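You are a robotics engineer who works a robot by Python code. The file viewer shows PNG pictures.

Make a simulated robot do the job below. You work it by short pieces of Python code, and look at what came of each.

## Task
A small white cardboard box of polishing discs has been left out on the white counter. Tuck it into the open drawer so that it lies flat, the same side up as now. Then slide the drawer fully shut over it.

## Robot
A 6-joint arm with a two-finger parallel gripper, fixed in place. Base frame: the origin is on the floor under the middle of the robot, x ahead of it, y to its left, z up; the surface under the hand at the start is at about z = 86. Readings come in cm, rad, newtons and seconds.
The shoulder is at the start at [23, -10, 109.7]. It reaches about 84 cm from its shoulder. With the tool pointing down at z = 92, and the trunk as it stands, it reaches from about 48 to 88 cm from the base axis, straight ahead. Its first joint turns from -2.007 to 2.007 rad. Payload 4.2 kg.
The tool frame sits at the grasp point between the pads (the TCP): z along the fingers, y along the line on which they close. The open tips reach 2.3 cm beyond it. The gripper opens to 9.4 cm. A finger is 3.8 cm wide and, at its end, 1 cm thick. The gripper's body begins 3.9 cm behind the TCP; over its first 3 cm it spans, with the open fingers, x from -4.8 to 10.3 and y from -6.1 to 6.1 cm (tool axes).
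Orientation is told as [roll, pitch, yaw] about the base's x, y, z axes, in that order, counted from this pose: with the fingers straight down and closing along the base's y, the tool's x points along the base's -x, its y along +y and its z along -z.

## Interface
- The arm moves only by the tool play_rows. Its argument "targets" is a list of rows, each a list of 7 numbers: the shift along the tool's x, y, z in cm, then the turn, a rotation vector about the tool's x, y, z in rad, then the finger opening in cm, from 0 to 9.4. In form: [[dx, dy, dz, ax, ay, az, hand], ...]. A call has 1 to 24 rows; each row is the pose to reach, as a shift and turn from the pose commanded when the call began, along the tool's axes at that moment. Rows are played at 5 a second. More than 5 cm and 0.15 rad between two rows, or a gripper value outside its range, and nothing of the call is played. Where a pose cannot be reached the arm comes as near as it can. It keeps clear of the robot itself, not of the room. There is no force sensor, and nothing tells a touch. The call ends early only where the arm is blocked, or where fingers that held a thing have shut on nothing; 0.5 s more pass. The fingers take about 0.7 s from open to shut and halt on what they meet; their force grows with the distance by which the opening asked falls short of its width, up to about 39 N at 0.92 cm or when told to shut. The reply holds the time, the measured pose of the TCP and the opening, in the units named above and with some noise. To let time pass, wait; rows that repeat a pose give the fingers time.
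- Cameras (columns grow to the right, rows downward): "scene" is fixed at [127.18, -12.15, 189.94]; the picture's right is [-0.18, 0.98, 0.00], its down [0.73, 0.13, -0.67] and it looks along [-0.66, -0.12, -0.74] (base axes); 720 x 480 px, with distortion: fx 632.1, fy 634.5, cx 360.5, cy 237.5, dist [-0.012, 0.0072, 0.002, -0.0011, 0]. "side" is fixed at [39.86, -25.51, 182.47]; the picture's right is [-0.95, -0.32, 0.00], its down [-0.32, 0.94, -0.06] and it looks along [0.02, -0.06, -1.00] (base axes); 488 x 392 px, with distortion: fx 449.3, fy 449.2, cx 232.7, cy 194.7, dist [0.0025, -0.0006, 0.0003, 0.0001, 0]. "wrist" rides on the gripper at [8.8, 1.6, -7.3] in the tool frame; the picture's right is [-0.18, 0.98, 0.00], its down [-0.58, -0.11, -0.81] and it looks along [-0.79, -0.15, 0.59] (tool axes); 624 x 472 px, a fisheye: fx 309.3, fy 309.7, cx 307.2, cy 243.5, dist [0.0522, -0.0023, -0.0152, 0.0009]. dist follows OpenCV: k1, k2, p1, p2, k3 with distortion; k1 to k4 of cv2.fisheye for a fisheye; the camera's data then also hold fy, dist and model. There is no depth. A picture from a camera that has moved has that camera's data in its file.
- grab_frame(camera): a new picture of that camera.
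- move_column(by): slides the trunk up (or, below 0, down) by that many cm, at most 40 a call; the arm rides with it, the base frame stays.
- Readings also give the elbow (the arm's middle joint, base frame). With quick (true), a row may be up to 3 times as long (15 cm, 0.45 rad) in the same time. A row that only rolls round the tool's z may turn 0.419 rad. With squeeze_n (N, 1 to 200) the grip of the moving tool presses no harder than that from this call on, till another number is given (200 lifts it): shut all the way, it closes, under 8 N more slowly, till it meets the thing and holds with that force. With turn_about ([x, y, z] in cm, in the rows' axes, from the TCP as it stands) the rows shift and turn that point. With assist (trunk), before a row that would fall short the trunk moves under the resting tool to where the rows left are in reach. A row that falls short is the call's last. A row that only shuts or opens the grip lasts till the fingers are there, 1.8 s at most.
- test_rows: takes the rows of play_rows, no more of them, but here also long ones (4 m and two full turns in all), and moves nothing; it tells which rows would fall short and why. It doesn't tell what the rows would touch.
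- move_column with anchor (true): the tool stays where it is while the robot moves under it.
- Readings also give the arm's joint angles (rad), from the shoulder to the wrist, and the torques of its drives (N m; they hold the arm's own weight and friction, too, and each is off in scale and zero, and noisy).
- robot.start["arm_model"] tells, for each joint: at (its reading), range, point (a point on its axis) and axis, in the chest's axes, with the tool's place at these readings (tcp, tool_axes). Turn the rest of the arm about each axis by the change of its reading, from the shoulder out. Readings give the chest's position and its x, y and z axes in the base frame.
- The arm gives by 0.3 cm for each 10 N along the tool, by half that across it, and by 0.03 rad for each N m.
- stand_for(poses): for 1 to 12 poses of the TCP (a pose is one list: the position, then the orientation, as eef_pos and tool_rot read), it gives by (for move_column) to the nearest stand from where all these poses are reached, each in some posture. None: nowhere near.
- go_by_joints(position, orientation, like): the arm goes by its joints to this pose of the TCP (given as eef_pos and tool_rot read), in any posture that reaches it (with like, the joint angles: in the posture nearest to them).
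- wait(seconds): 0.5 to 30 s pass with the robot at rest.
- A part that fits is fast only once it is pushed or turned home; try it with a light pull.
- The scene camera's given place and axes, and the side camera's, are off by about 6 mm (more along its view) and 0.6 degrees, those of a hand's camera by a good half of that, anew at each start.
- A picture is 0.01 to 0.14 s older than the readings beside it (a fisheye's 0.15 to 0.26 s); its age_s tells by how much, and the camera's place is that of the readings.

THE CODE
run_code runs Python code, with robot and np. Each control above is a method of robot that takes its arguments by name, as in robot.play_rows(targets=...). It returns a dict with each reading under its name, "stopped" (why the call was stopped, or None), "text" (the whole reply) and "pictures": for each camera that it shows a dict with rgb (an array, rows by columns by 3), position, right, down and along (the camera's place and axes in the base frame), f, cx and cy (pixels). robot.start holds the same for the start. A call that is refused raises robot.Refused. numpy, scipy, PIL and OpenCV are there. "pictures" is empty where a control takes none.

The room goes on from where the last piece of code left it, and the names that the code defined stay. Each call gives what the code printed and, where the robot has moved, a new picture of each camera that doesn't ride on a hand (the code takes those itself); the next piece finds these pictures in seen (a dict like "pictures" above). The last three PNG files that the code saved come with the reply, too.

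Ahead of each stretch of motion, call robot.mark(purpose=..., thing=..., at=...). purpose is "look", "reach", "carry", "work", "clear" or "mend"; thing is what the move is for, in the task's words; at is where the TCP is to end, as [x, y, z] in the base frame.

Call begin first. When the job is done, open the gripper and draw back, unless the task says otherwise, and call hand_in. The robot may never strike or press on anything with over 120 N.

Request:
begin()

```text
The code runs in /workdir/runs/start0.
time_s: 0.0
eef_pos: [20.98, -56.56, 108.95]
tool_rot: [0.002, 0.0, -0.001]
gripper_width: 9.41
joint angles: [1.614, 0.44, 0.0, 1.677, 0.0, 1.025, -1.614]
joint torques: [0.03, -17.07, 0.2, -6.93, 0.0, -0.03, -0.03]
elbow: [22.27, -28.24, 140.14]
trunk travel left (down, up): [-69.2, 29.8]
chest position: [23.04, 0.06, 109.75]
chest axes: [[1.0, 0.0004, 0.0], [-0.0004, 1.0, 0.0001], [0.0, -0.0001, 1.0]]
at 0 s; pictures: scene, side
```

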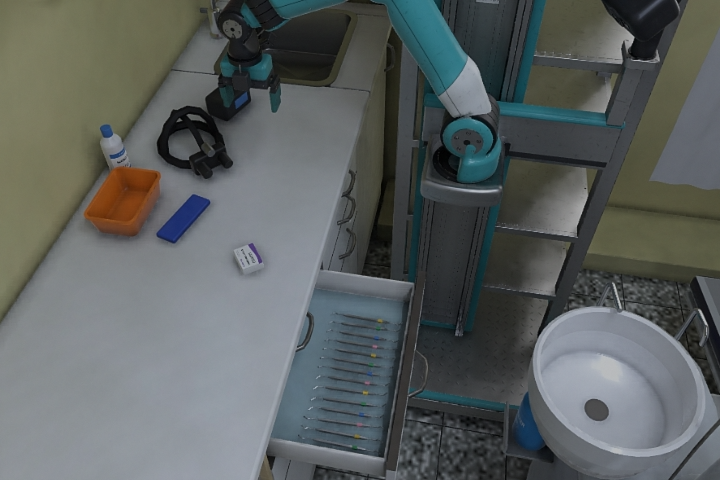

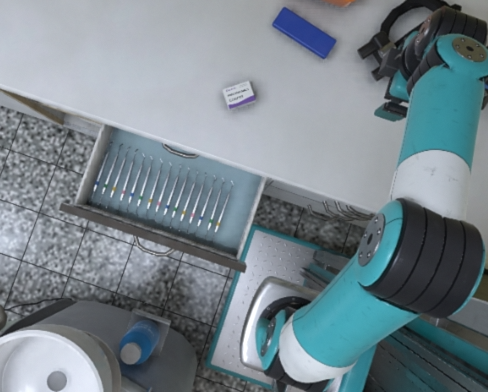

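```python
import cv2, json
from PIL import Image
S=robot.start
print(S.keys())
print(S['arm_model'])
P={}
for c in ['scene','side','wrist']:
    r=robot.grab_frame(camera=c)
    P[c]=r['pictures'][c]
    print(c,{k:v for k,v in P[c].items() if k!='rgb'})
def up(img,box,s,name):
    x0,y0,x1,y1=box
    Image.fromarray(img[y0:y1,x0:x1]).resize(((x1-x0)*s,(y1-y0)*s),Image.BICUBIC).save(name)
up(P['scene']['rgb'],(210,220,450,480),4,'a.png')
up(P['side']['rgb'],(40,60,300,290),4,'b.png')
up(P['wrist']['rgb'],(0,0,624,472),2,'c.png')
```

```text
dict_keys(['stopped', 'text', 'time_s', 'eef_pos', 'tool_rot', 'gripper_width', 'joint angles', 'joint torques', 'elbow', 'trunk travel left (down, up)', 'chest position', 'chest axes', 'pictures', 'arm_model'])
{'at': [1.61443, 0.44017, 0.0, 1.67779, 0.0, 1.02364, -1.61495], 'range': [[-1.95477, 1.95477], [-0.31416, 2.70526], [0.0, 0.0], [0.03491, 2.56563], [-1.46608, 1.46608], [-2.00713, 2.00713], [-3.00197, 3.00197]], 'point': [[0.0, -9.99, -9.99], [0.0, -9.99, 0.01], [-0.2, -14.45, 9.5], [-0.8, -28.17, 30.1], [-1.76, -50.05, 21.04], [-2.04, -56.54, 17.08], [-2.04, -56.54, 10.08]], 'axis': [[0.0, -0.0001, -1.0], [0.999, -0.0437, 0.0], [0.0, 0.0, 0.0], [0.999, -0.0437, 0.0], [0.0227, 0.5197, -0.8541], [0.999, -0.0436, 0.0001], [0.0001, -0.0001, -1.0]], 'slides': [False, False, False, False, False, False, False], 'tcp': [-2.04, -56.54, -0.62], 'tool_axes': [[-1.0, -0.0005, -0.0001], [-0.0005, 1.0, -0.0001], [0.0001, -0.0001, -1.0]]}
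scene {'position': array([127.18, -12.15, 189.94]), 'right': array([-0.178,  0.984,  0.   ]), 'down': array([ 0.7312,  0.1323, -0.6692]), 'along': array([-0.6585, -0.1191, -0.7431]), 'f': 632.1, 'cx': 360.5, 'cy': 237.5, 'fy': 634.5, 'dist': array([-0.012 ,  0.0072,  0.002 , -0.0011,  0.    ]), 'model': 'radial', 'age_s': 0.039}
side {'position': array([ 39.86, -25.51, 182.47]), 'right': array([-0.9465, -0.3226,  0.    ]), 'down': array([-0.3221,  0.9448, -0.0601]), 'along': array([ 0.0194, -0.0569, -0.9982]), 'f': 449.3, 'cx': 232.7, 'cy': 194.7, 'fy': 449.2, 'dist': array([ 0.0025, -0.0006,  0.0003,  0.0001,  0.    ]), 'model': 'radial', 'age_s': 0.044}
wrist {'position': array([ 12.36, -54.9 , 116.27]), 'right': array([1.832e-01, 9.831e-01, 7.000e-04]), 'down': array([ 0.5822, -0.109 ,  0.8057]), 'along': array([ 0.7921, -0.1472, -0.5923]), 'f': 309.3, 'cx': 307.2, 'cy': 243.5, 'fy': 309.7, 'dist': array([ 0.0522, -0.0023, -0.0152,  0.0009]), 'model': 'fisheye', 'age_s': 0.253}
at 0 s; pictures: a.png, b.png, c.png
```

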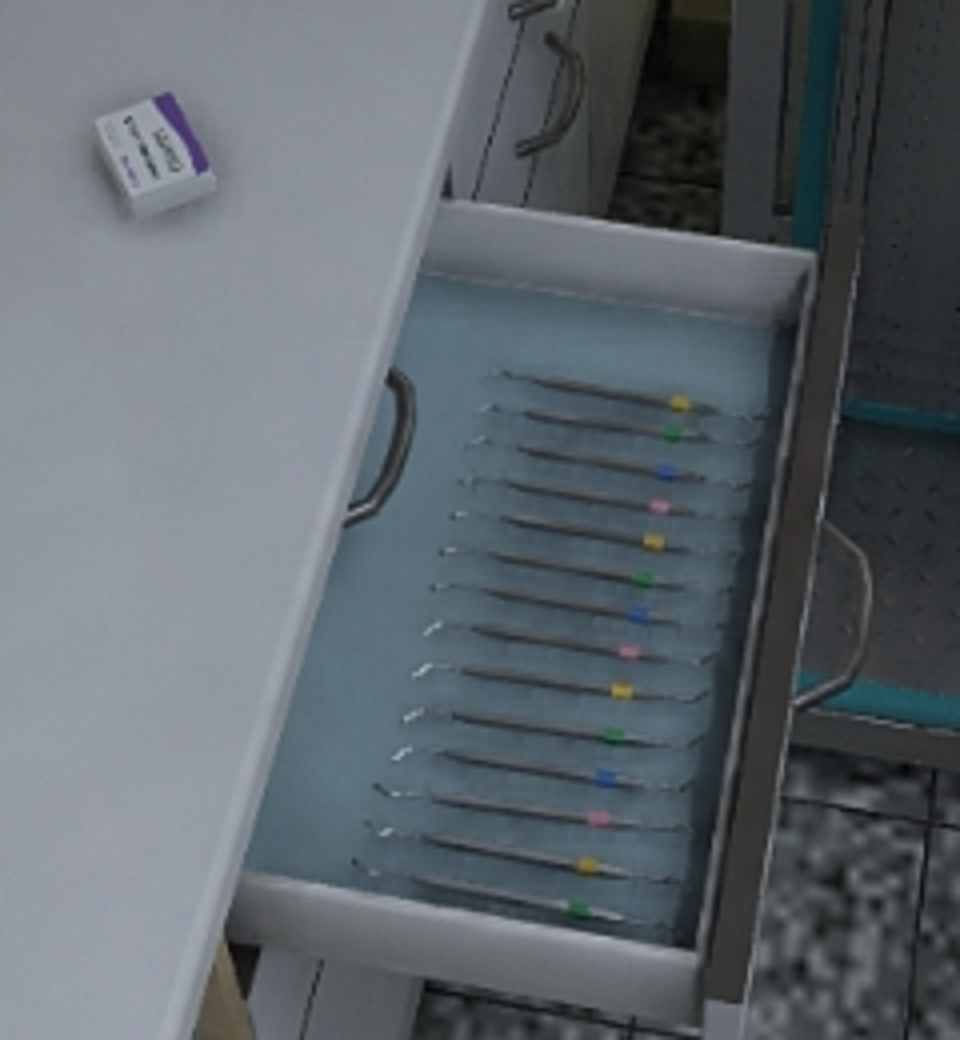

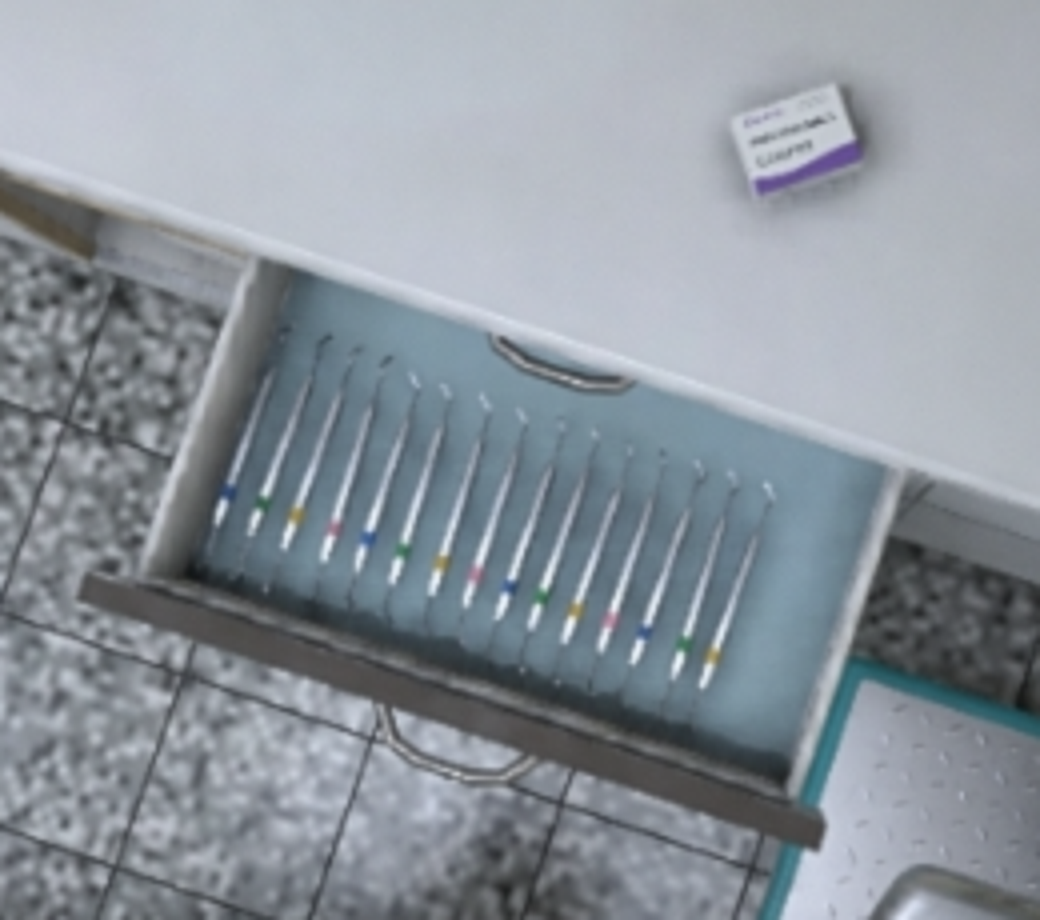

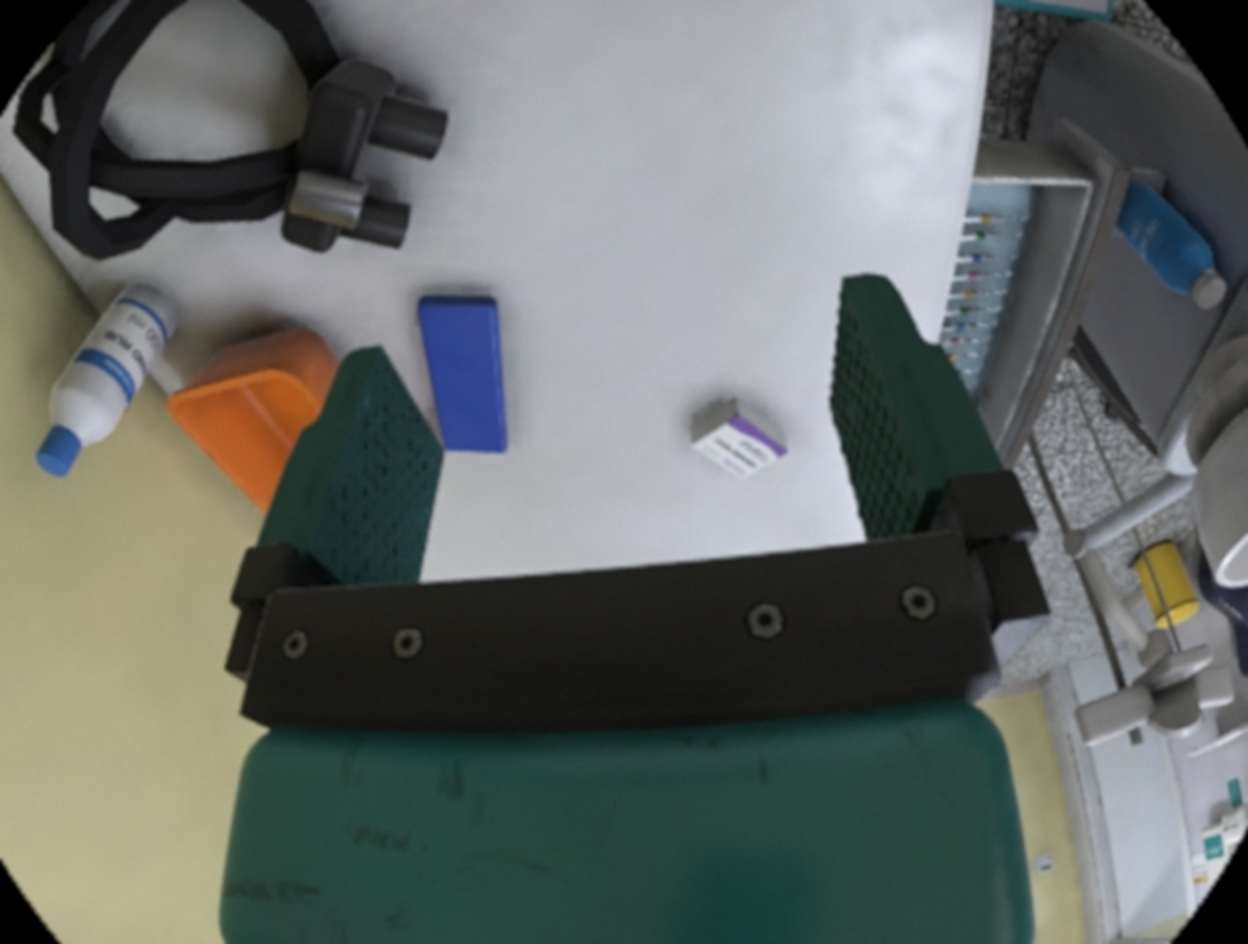

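```python
def KD(p):
    return np.array([[p['f'],0,p['cx']],[0,p['fy'],p['cy']],[0,0,1.]]),np.array(p['dist'],float)
def Rc(p): return np.array([p['right'],p['down'],p['along']],float)
def ray(p,uv):
    K,D=KD(p); a=np.array(uv,float).reshape(1,1,2)
    n=(cv2.fisheye.undistortPoints(a,K,D) if p['model']=='fisheye' else cv2.undistortPoints(a,K,D)).ravel()
    d=Rc(p).T@np.array([n[0],n[1],1]); return d/np.linalg.norm(d)
def proj(p,X):
    K,D=KD(p); X=np.atleast_2d(np.array(X,float)); c=(X-p['position'])@Rc(p).T
    if p['model']=='fisheye': return cv2.fisheye.projectPoints(c.reshape(-1,1,3),np.zeros(3),np.zeros(3),K,D)[0].reshape(-1,2)
    return cv2.projectPoints(c,np.zeros(3),np.zeros(3),K,D)[0].reshape(-1,2)
def onz(p,uv,z):
    d=ray(p,uv); return p['position']+d*(z-p['position'][2])/d[2]
def tri(*obs):
    A=np.zeros((3,3));b=np.zeros(3)
    for p,uv in obs:
        d=ray(p,uv);M=np.eye(3)-np.outer(d,d);A+=M;b+=M@p['position']
    X=np.linalg.solve(A,b)
    return X.round(2),[np.round(proj(p,X)[0]-uv,1) for p,uv in obs]
def avg(c,n=8):
    fs=[robot.grab_frame(camera=c)['pictures'][c] for i in range(n)]
    p=dict(fs[-1]); p['rgb']=np.mean([f['rgb'].astype(float) for f in fs],0).round().astype(np.uint8); return p
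for c in P: P[c]=avg(c)
P0=dict(P)
def up(img,box,s,name,grid=10,gain=1):
    x0,y0,x1,y1=box
    im=cv2.resize(np.clip(img[y0:y1,x0:x1].astype(float)*gain,0,255).astype(np.uint8),None,fx=s,fy=s,interpolation=cv2.INTER_CUBIC)
    if grid:
        for x in range((x0//grid+1)*grid,x1,grid):
            X=int((x-x0+.5)*s); cv2.line(im,(X,0),(X,10),(255,0,0),1); cv2.putText(im,str(x),(X-12,22),0,.38,(255,0,0),1)
        for y in range((y0//grid+1)*grid,y1,grid):
            Y=int((y-y0+.5)*s); cv2.line(im,(0,Y),(10,Y),(255,0,0),1); cv2.putText(im,str(y),(12,Y+4),0,.38,(255,0,0),1)
    Image.fromarray(im).save(name)
up(P['scene']['rgb'],(220,230,280,290),16,'a.png',gain=1.4)
up(P['side']['rgb'],(210,65,270,125),16,'b.png')
up(P['wrist']['rgb'],(335,190,405,250),14,'c.png')
```

```text
at 0 s; pictures: a.png, b.png, c.png
```

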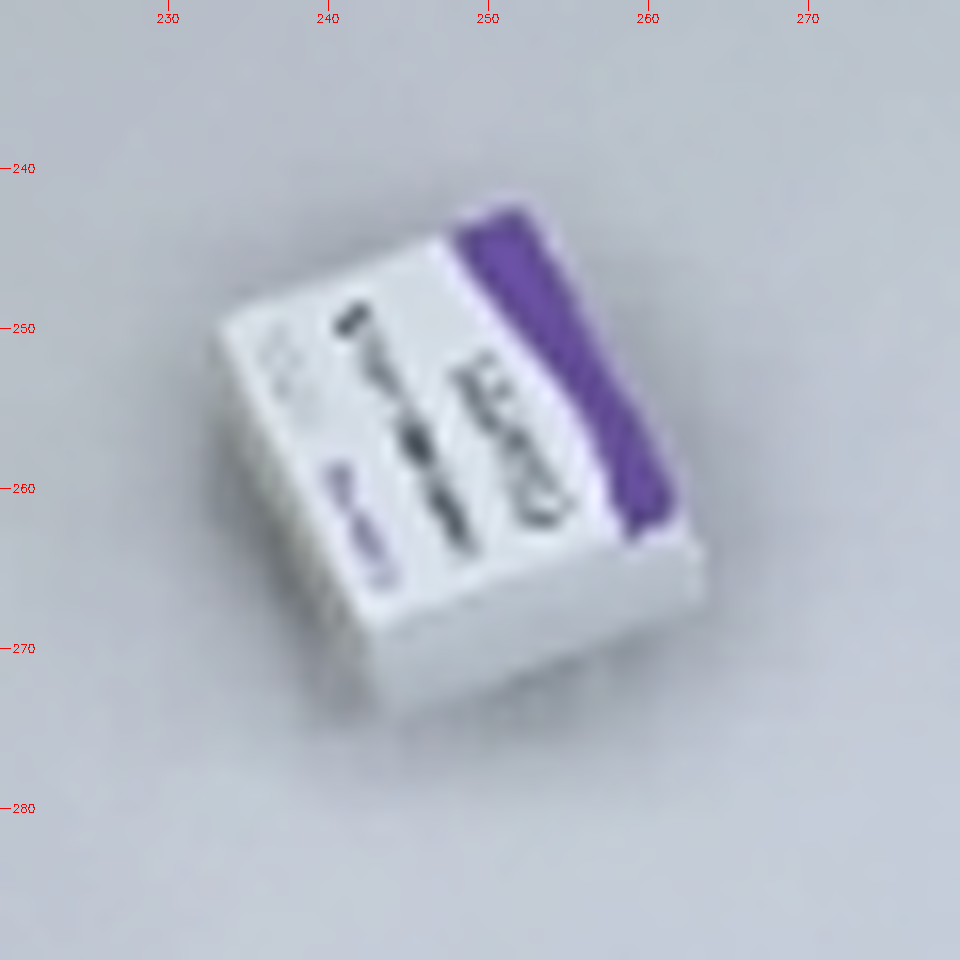

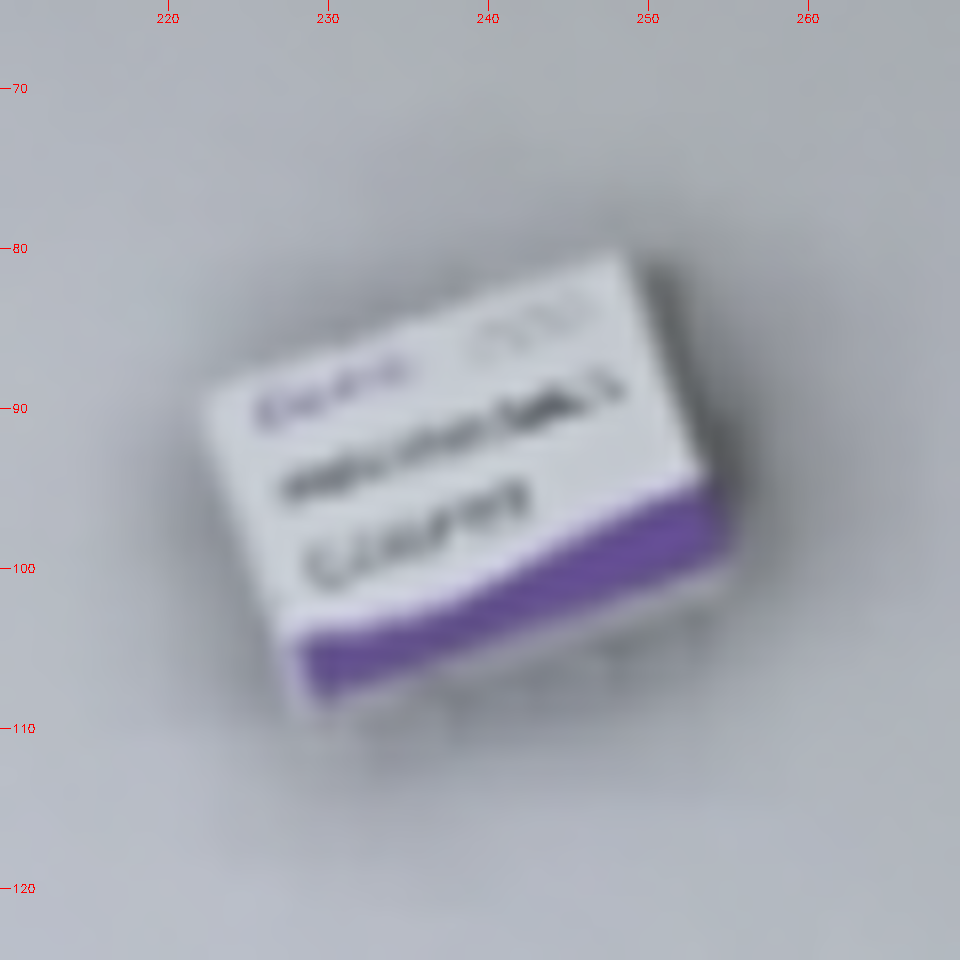

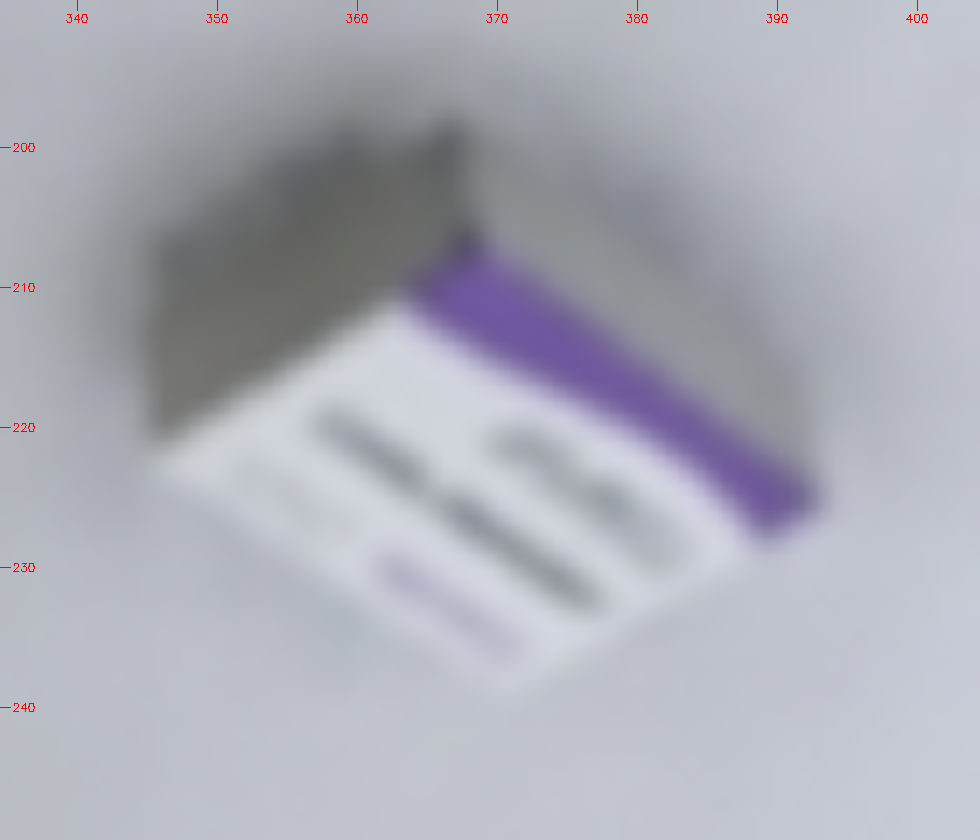

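```python
sc,sd,wr=P['scene'],P['side'],P['wrist']
def px(o,s,xy): return np.array(o)+np.array(xy)/s-.5
C={'thickpurple':((523,203),(735,558),(478,238)),'thinpurple':((680,518),(313,706),(828,497)),'logo':((368,632),(197,392),(505,700)),'white':((216,320),(620,250),(152,462))}
B={}
for k,(a,b,c) in C.items():
    a=px((220,230),16,a);b=px((210,65),16,b);c=px((335,190),14,c)
    print(k,tri((sc,a),(sd,b),(wr,c)),tri((sc,a),(sd,b))[0],tri((wr,c),(sd,b))[0],tri((wr,c),(sc,a))[0])
    B[k]=tri((sc,a),(sd,b),(wr,c))[0]
b=np.array(list(B.values())); print(b.mean(0))
for i in range(4):
    d=b[(i+1)%4]-b[i]; print(np.linalg.norm(d),np.degrees(np.arctan2(d[1],d[0])))
for h in [1.5,2,2.5]:
    print(h,(proj(sc,B['logo']-[0,0,h])-proj(sc,B['logo']))*16,(proj(wr,B['thickpurple']-[0,0,h])-proj(wr,B['thickpurple']))*14)
up(sc['rgb'],(290,240,450,400),7,'a.png',gain=1.7)
up(sd['rgb'],(150,135,290,285),7,'b.png',gain=1.2)
up(wr['rgb'],(460,50,600,250),6,'c.png',gain=1.4)
```

```text
thickpurple (array([ 43.18, -51.65,  88.41]), [array([-3.3,  1.4]), array([2.2, 0.7]), array([4.9, 0.5])]) [ 43.58 -50.98  89.55] [ 43.76 -52.05  87.6 ] [ 42.72 -51.71  88.41]
thinpurple (array([ 47.93, -48.06,  88.21]), [array([-3.2,  1.5]), array([1.9, 0.3]), array([4.6, 0.3])]) [ 48.21 -47.46  89.24] [ 48.49 -48.39  87.5 ] [ 47.51 -48.16  88.19]
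logo (array([ 50.65, -51.5 ,  88.39]), [array([-3.6,  1.5]), array([2.3, 0.6]), array([4.7, 0.4])]) [ 50.97 -50.8   89.55] [ 51.33 -51.92  87.6 ] [ 50.13 -51.59  88.35]
white (array([ 45.91, -55.05,  88.47]), [array([-3.4,  1.3]), array([2.3, 0.9]), array([4.5, 0.6])]) [ 46.31 -54.34  89.63] [ 46.55 -55.52  87.64] [ 45.4  -55.09  88.44]
[ 46.9175 -51.565   88.37  ]
5.957398761204421 37.08160429898002
4.389122919217458 -51.666659890901364
5.922541684108268 -143.16880263838414
4.36079121261268 128.7624151994027
1.5 [[16.41814458 72.95930614]] [[ -21.31379467 -112.79840367]]
2 [[21.82967996 97.00637033]] [[ -28.27887215 -149.20668002]]
2.5 [[ 27.21104807 120.91897199]] [[ -35.17392497 -185.03540053]]
at 0 s; pictures: a.png, b.png, c.png
```

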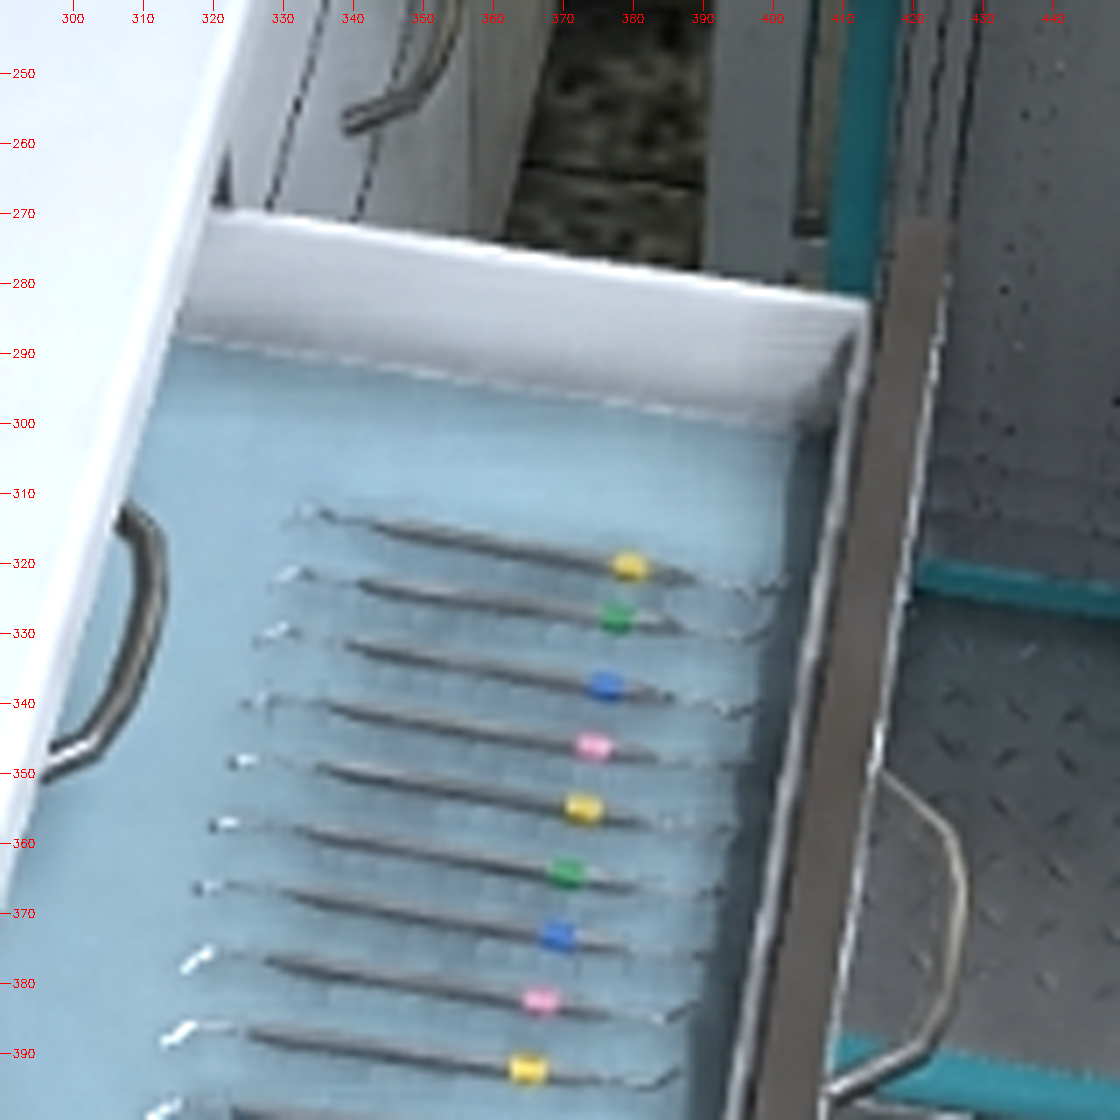

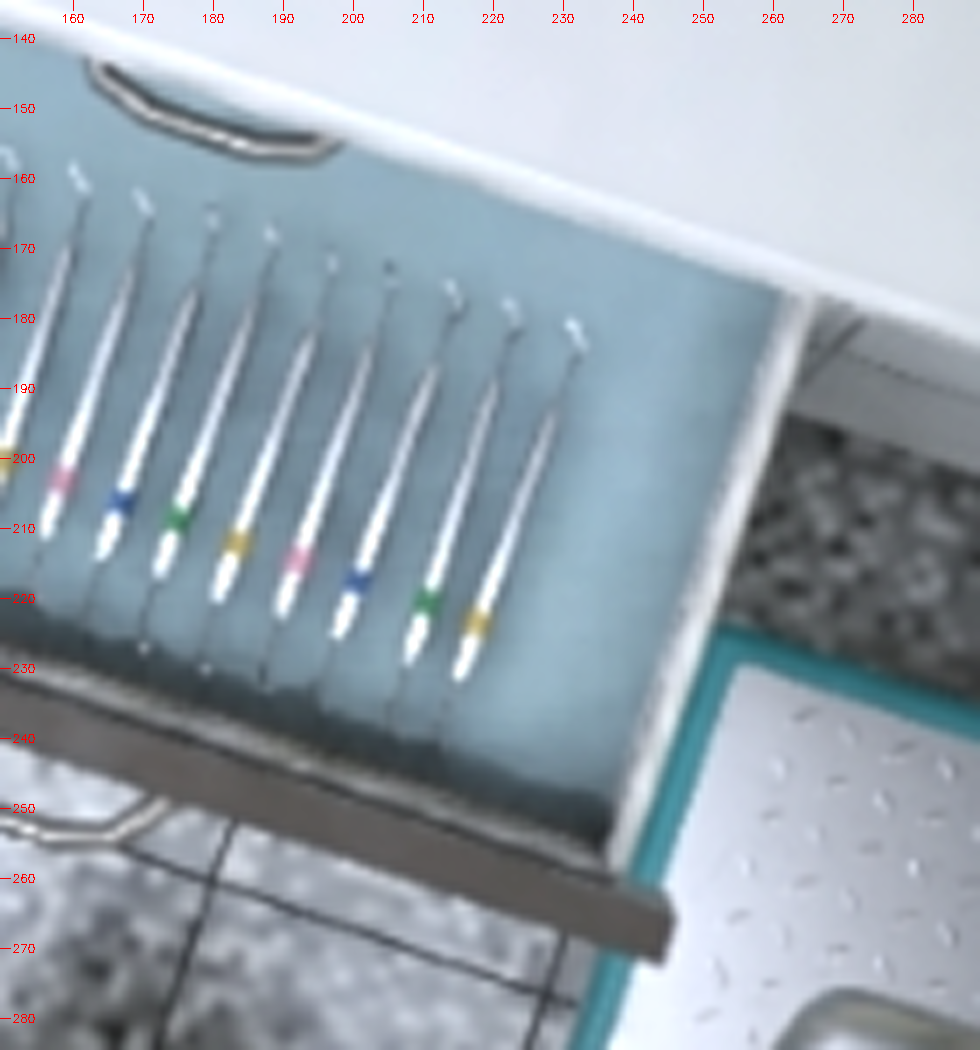

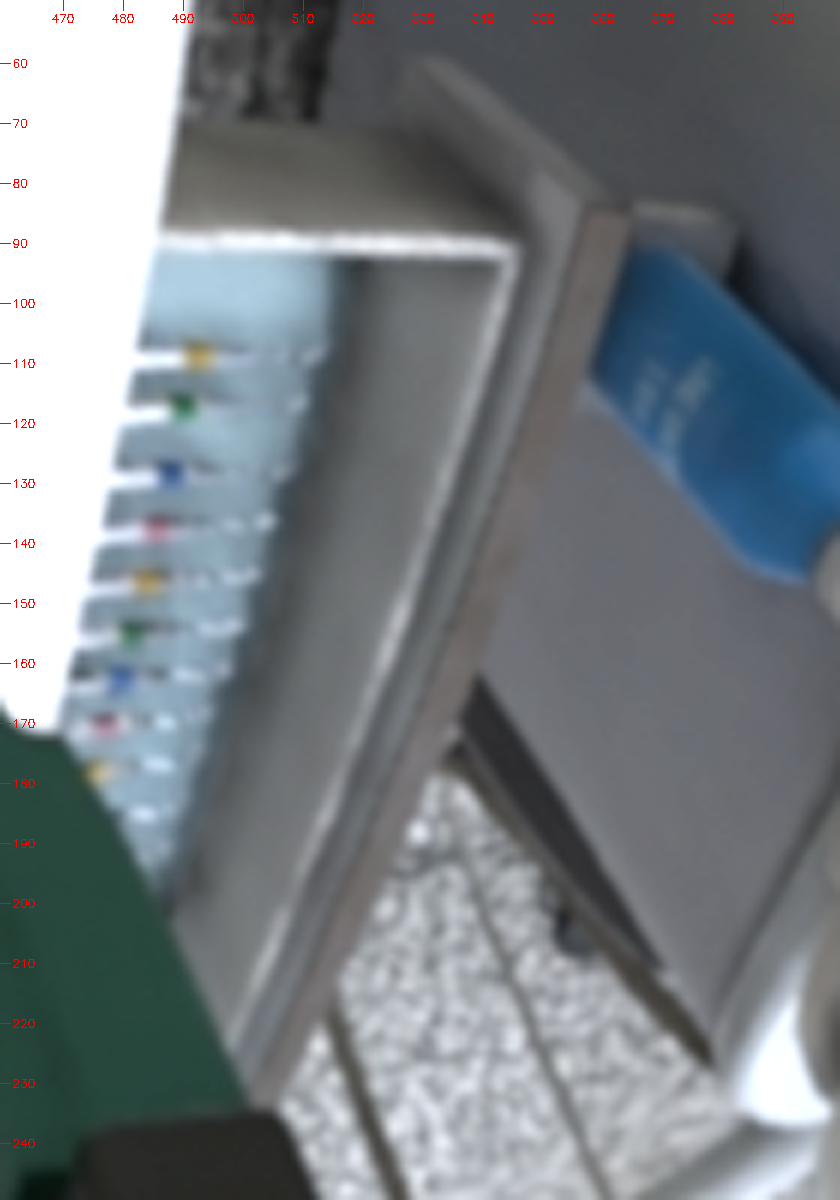

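```python
from scipy.spatial.transform import Rotation as Rot
from scipy.optimize import least_squares
obs={}
for k,(a,b,c) in C.items():
    obs[k]={'scene':px((220,230),16,a),'side':px((210,65),16,b),'w0':px((335,190),14,c)}
D={'y1':((630,566),(477,623),(199,356)),'g1':((617,620),(427,603),(183,405)),'b1':((605,686),(357,582),(171,474)),'p1':((594,746),(298,561),(158,527)),'y2':((583,808),(237,545),(147,582)),
'g2':((567,874),(178,521),(132,634)),'b2':((558,936),(121,503),(121,680)),'p2':((541,1000),(62,481),(106,725)),
'innercorner':((864,304),(617,864),(512,250)),'frontTopIn':((893,218),(677,903),(590,208)),'frontTopOut':((950,226),(662,964),(631,208))}
for k,(a,b,c) in D.items():
    obs[k]={'scene':px((290,240),7,a),'side':px((150,135),7,b),'w0':px((460,50),6,c)}
cams={'scene':sc,'side':sd,'w0':wr}
def corr(p,x):
    q=dict(p); R=Rc(p); 
    q['position']=p['position']+R.T@x[:3]
    R2=Rot.from_rotvec(x[3:]).as_matrix()@R
    q['right'],q['down'],q['along']=R2
    return q
def BA():
    keys=list(obs)
    X0=[tri(*[(cams[c],uv) for c,uv in obs[k].items()])[0] for k in keys]
    def getc(x): return {c:corr(p,x[0:6] if c=='scene' else x[6:12] if c=='side' else x[12:18]) for c,p in cams.items()}
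    sig=np.array([.4,.4,.7,.007,.007,.007]*2+[.25,.25,.35,.004,.004,.004])
    def f(x):
        cc=getc(x); r=list(x[:18]/sig)
        for i,k in enumerate(keys):
            for c,uv in obs[k].items(): r+=list((proj(cc[c],x[18+3*i:21+3*i])[0]-uv)/.5)
        return np.array(r)
    s=least_squares(f,np.r_[np.zeros(18),np.ravel(X0)],loss='soft_l1',f_scale=2)
    print(s.x[:18].reshape(3,6).round(3),np.sqrt(np.mean(s.fun[18:]**2))*.5)
    return getc(s.x),{k:s.x[18+3*i:21+3*i].round(2) for i,k in enumerate(keys)},s.x[:18]
cc,X,xc=BA()
for k in X: print(k,X[k])
up(sc['rgb'],(250,340,450,480),6,'a.png',gain=1.5)
up(sd['rgb'],(40,100,200,270),6,'b.png',gain=1.1)
up(sc['rgb'],(300,70,440,300),5,'c.png',gain=1.7)
```

```text
[[-0.106  0.117  0.268  0.006  0.009  0.003]
 [-0.027 -0.044 -0.422 -0.002 -0.001 -0.005]
 [ 0.042 -0.022 -0.068 -0.    -0.001 -0.   ]] 0.177135760061877
thickpurple [ 43.61 -52.15  87.8 ]
thinpurple [ 48.37 -48.52  87.68]
logo [ 51.13 -52.01  87.84]
white [ 46.38 -55.59  87.84]
y1 [ 43.46 -24.09  65.66]
g1 [ 45.5  -24.19  65.44]
b1 [ 48.2  -24.13  65.57]
p1 [ 50.5  -24.12  65.51]
y2 [ 52.87 -24.04  65.56]
g2 [ 55.28 -24.13  65.52]
b2 [ 57.51 -24.06  65.48]
p2 [ 59.81 -24.17  65.45]
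innercorner [ 35.94 -17.68  71.84]
frontTopIn [ 33.52 -17.03  73.75]
frontTopOut [ 33.44 -15.11  73.52]
at 0 s; pictures: a.png, b.png, c.png
```

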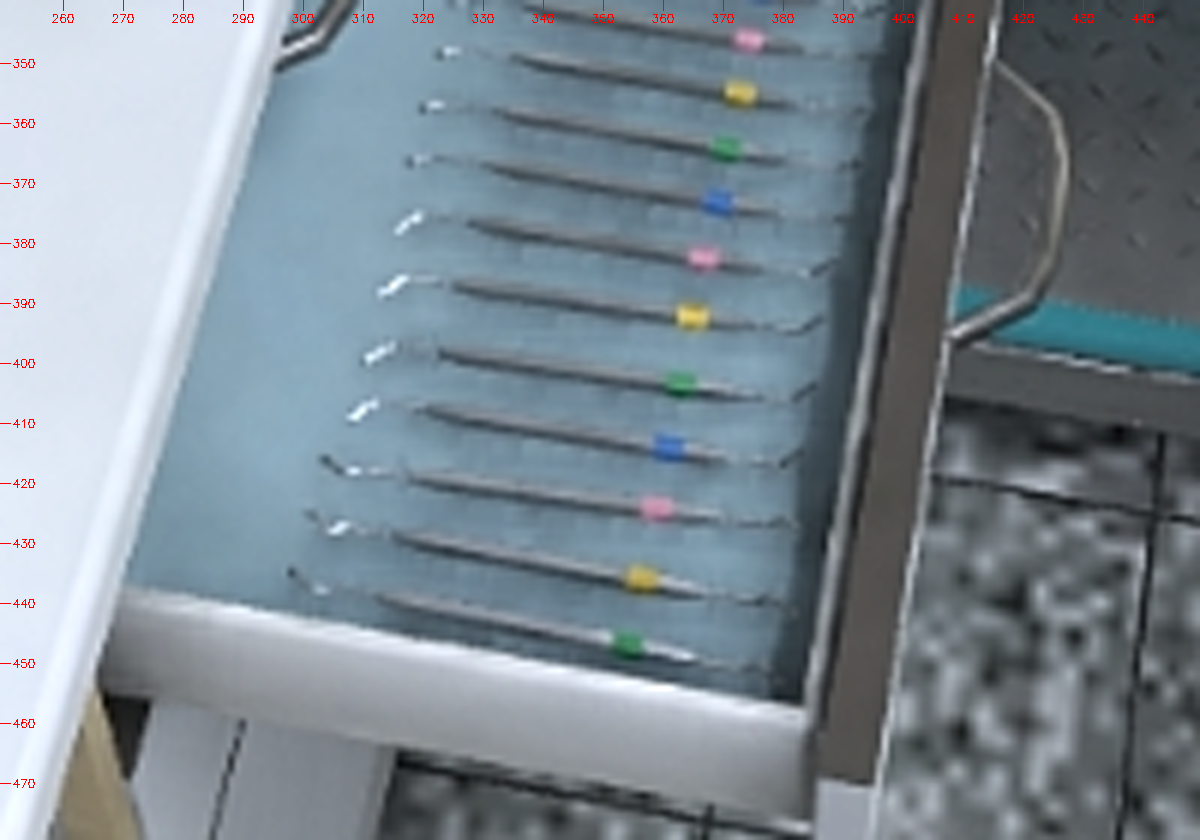

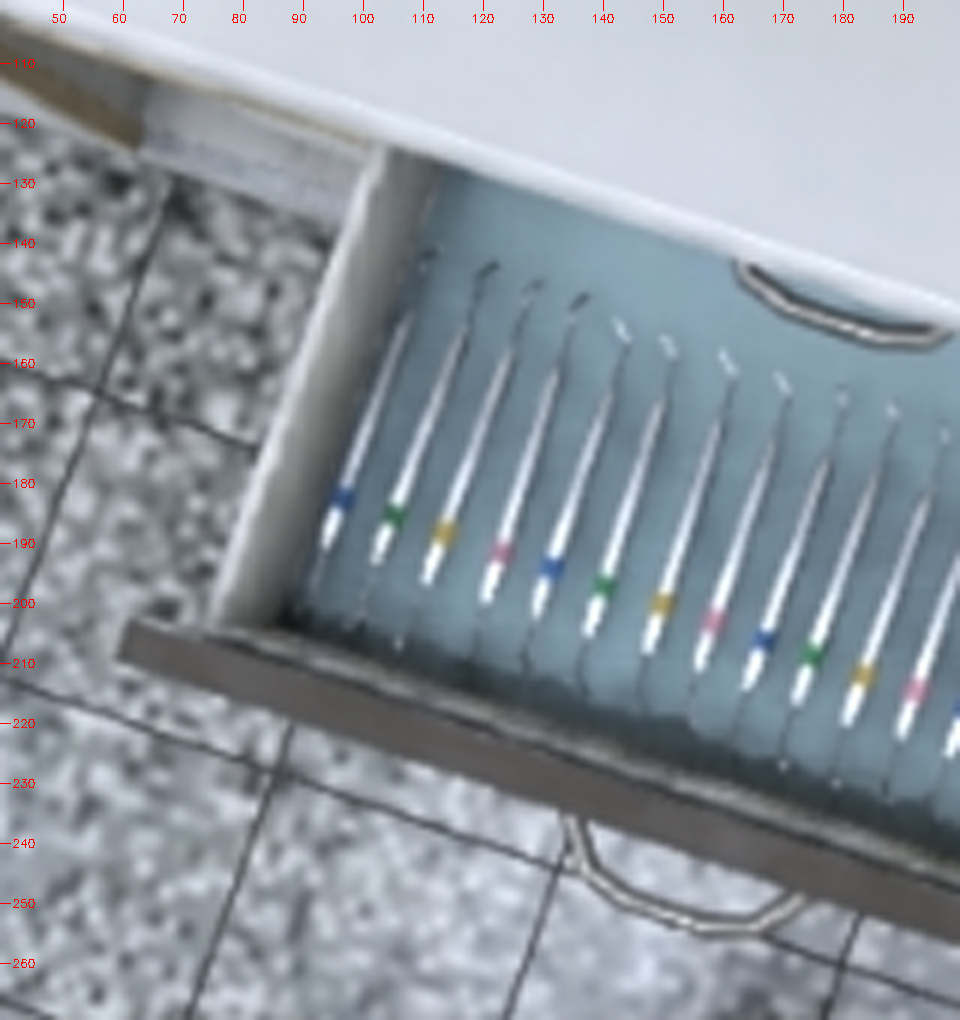

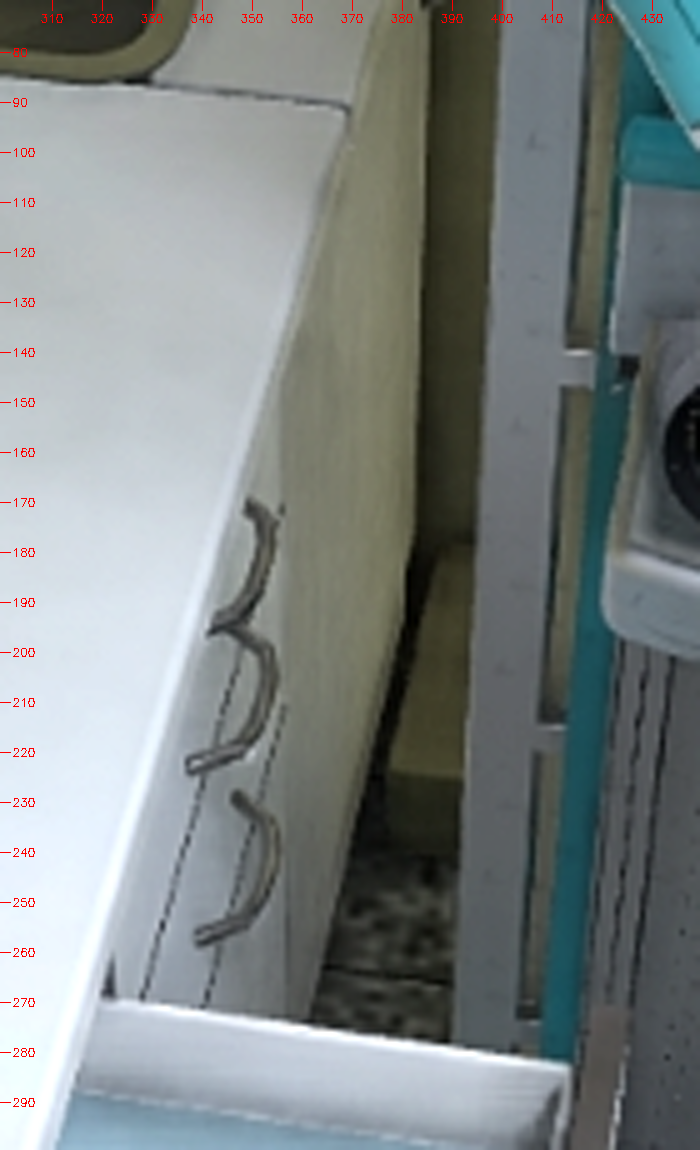

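```python
E={'g4':((627,645),(396,517)),'y4':((641,578),(444,533)),'p3':((656,509),(502,553)),'b3':((668,447),(552,568)),'g3':((681,384),(604,585)),'y3':((693,317),(662,604)),
'farIn':((818,780),(131,618)),'farOut':((873,787),(116,659)),'h1':((1034,293),(590,870)),'h2':((1058,117),(760,925)),'hm':((1063,200),(668,917))}
for k,(a,b) in E.items():
    if k[0]=='h': print(k,tri((cc['scene'],px((250,340),6,a)),(cc['side'],px((40,100),6,b))));continue
    obs[k]={'scene':px((250,340),6,a),'side':px((40,100),6,b)}
cc,X,xc=BA()
for k in X: print(k,X[k])
s_,d_,w_=cc['scene'],cc['side'],cc['w0']
print('edge')
for uv in [px((150,135),7,(780,290)),px((150,135),7,(345,143)),px((40,100),6,(440,163))]: print(onz(d_,uv,85.3))
for uv in [px((460,50),6,(160,240)),px((460,50),6,(63,720))]: print(onz(w_,uv,85.8))
for uv in [px((290,240),7,(172,338)),px((250,340),6,(122,585))]: print([onz(s_,uv,z).round(1) for z in (85.8,83)])
print('upper handle',tri((s_,px((290,240),7,(93,745))),(d_,px((150,135),7,(145,110)))),tri((s_,px((290,240),7,(150,545))),(d_,px((150,135),7,(300,150)))))
print('tip',onz(d_,px((150,135),7,(572,322)),65.5),onz(d_,px((150,135),7,(583,347)),65.5),onz(d_,px((150,135),7,(440,750)),65.5))
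print('wall top',onz(d_,px((150,135),7,(808,300)),71.8),onz(s_,px((290,240),7,(215,214)),71.8))
for z in (64.5,65,65.5):print('floor line',onz(s_,px((290,240),7,(185,340)),z),onz(s_,px((290,240),7,(760,420)),z))
```

```text
h1 (array([ 60.79, -12.42,  68.58]), [array([-1.2,  0. ]), array([-0.2,  1. ])])
h2 (array([ 53.3 , -12.44,  68.07]), [array([-1.2,  0. ]), array([-0.2,  1. ])])
hm (array([ 57.02, -11.73,  68.74]), [array([-0.6,  0. ]), array([-0.1,  0.5])])
[[-0.216  0.155  0.271  0.006  0.008  0.003]
 [ 0.002  0.019 -0.469 -0.002 -0.001 -0.004]
 [ 0.06  -0.018 -0.078  0.    -0.001  0.001]] 0.16236872756756365
thickpurple [ 43.64 -52.12  87.79]
thinpurple [ 48.41 -48.49  87.66]
logo [ 51.16 -51.97  87.83]
white [ 46.41 -55.56  87.83]
y1 [ 43.47 -24.05  65.63]
g1 [ 45.5  -24.14  65.41]
b1 [ 48.21 -24.08  65.54]
p1 [ 50.51 -24.08  65.48]
y2 [ 52.88 -23.99  65.53]
g2 [ 55.29 -24.09  65.49]
b2 [ 57.52 -24.01  65.46]
p2 [ 59.83 -24.12  65.43]
innercorner [ 35.94 -17.64  71.8 ]
frontTopIn [ 33.51 -16.99  73.72]
frontTopOut [ 33.43 -15.07  73.48]
g4 [ 74.57 -24.07  65.33]
y4 [ 72.27 -24.05  65.58]
p3 [ 69.63 -24.03  65.38]
b3 [ 67.32 -24.06  65.44]
g3 [ 64.91 -24.06  65.48]
y3 [ 62.24 -24.11  65.45]
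farIn [ 81.06 -16.73  73.21]
farOut [ 81.02 -15.    73.35]
edge
[ 37.22759123 -37.09673291  85.3       ]
[ 51.57881194 -37.14036898  85.3       ]
[ 71.50535808 -37.03755822  85.3       ]
[ 28.47495469 -37.64356169  85.8       ]
[ 40.51364361 -37.56415135  85.8       ]
[array([ 51.7, -36.7,  85.8]), array([ 49.6, -37.4,  83. ])]
[array([ 84.1, -36.7,  85.8]), array([ 83. , -37.4,  83. ])]
upper handle (array([ 59.63, -37.48,  75.93]), [array([1.6, 0.2]), array([ 0.2, -1.4])]) (array([ 53.8 , -37.32,  78.1 ]), [array([0.1, 0. ]), array([ 0. , -0.1])])
tip [ 43.70650057 -35.82399636  65.5       ] [ 43.01558519 -35.06412061  65.5       ] [ 43.25604901 -19.12188538  65.5       ]
wall top [ 35.8118442 -38.6835373  71.8      ] [ 36.08821839 -39.78125167  71.8       ]
floor line [ 36.17732488 -41.2314388   64.5       ] [ 35.90394219 -20.73773228  64.5       ]
floor line [ 36.5408351  -41.11613452  65.        ] [ 36.26854476 -20.70431423  65.        ]
floor line [ 36.90434532 -41.00083024  65.5       ] [ 36.63314733 -20.67089619  65.5       ]
at 0 s; pictures: none, as the robot has not moved
```

```python
up(sc['rgb'],(190,0,310,130),8,'a.png',gain=1.8)
up(sd['rgb'],(345,0,488,140),7,'b.png',gain=1.3)
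up(sc['rgb'],(400,240,720,480),4,'c.png',gain=1.3,grid=20)
print('drain',tri((s_,(596,410)),(d_,(57,381))))
print('bottle cap',tri((w_,(605,145.5)),(d_,(131,353))))
for z in (80,85,90):
    print(z,[onz(s_,uv,z).round(1) for uv in [(531,365),(545,325),(600,307),(545,420),(620,457),(704,390)]])
    print(z,[onz(d_,uv,z).round(1) for uv in [(0,337),(40,328),(80,345),(100,370),(106,390)]])
```

```text
drain (array([65.69, 20.36, 80.33]), [array([0.1, 0. ]), array([ 0.1, -0.1])])
bottle cap (array([54.04, 14.69, 64.5 ]), [array([ 0.2, -0.1]), array([-0.1, -0.2])])
80 [array([58.1,  8.4, 80. ]), array([48.1, 11.1, 80. ]), array([41.3, 22.6, 80. ]), array([69.3, 11. , 80. ]), array([73.9, 24.1, 80. ]), array([57.5, 41.1, 80. ])]
80 [array([81.2, 15.5, 80. ]), array([73.4, 10.8, 80. ]), array([63.6, 11.5, 80. ]), array([57.5, 15.2, 80. ]), array([54.7, 18.9, 80. ])]
85 [array([61.2,  7.4, 85. ]), array([51.7, 10.1, 85. ]), array([45.2, 21. , 85. ]), array([71.9, 10. , 85. ]), array([76.4, 22.5, 85. ]), array([60.7, 38.6, 85. ])]
85 [array([79.2, 13.5, 85. ]), array([71.8,  9. , 85. ]), array([62.4,  9.7, 85. ]), array([56.6, 13.2, 85. ]), array([54. , 16.7, 85. ])]
90 [array([64.4,  6.5, 90. ]), array([55.3,  9. , 90. ]), array([49.1, 19.4, 90. ]), array([74.6,  8.9, 90. ]), array([78.8, 20.8, 90. ]), array([63.9, 36.2, 90. ])]
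90 [array([77.2, 11.5, 90. ]), array([70.1,  7.3, 90. ]), array([61.3,  7.9, 90. ]), array([55.8, 11.3, 90. ]), array([53.3, 14.6, 90. ])]
at 0 s; pictures: a.png, b.png, c.png
```

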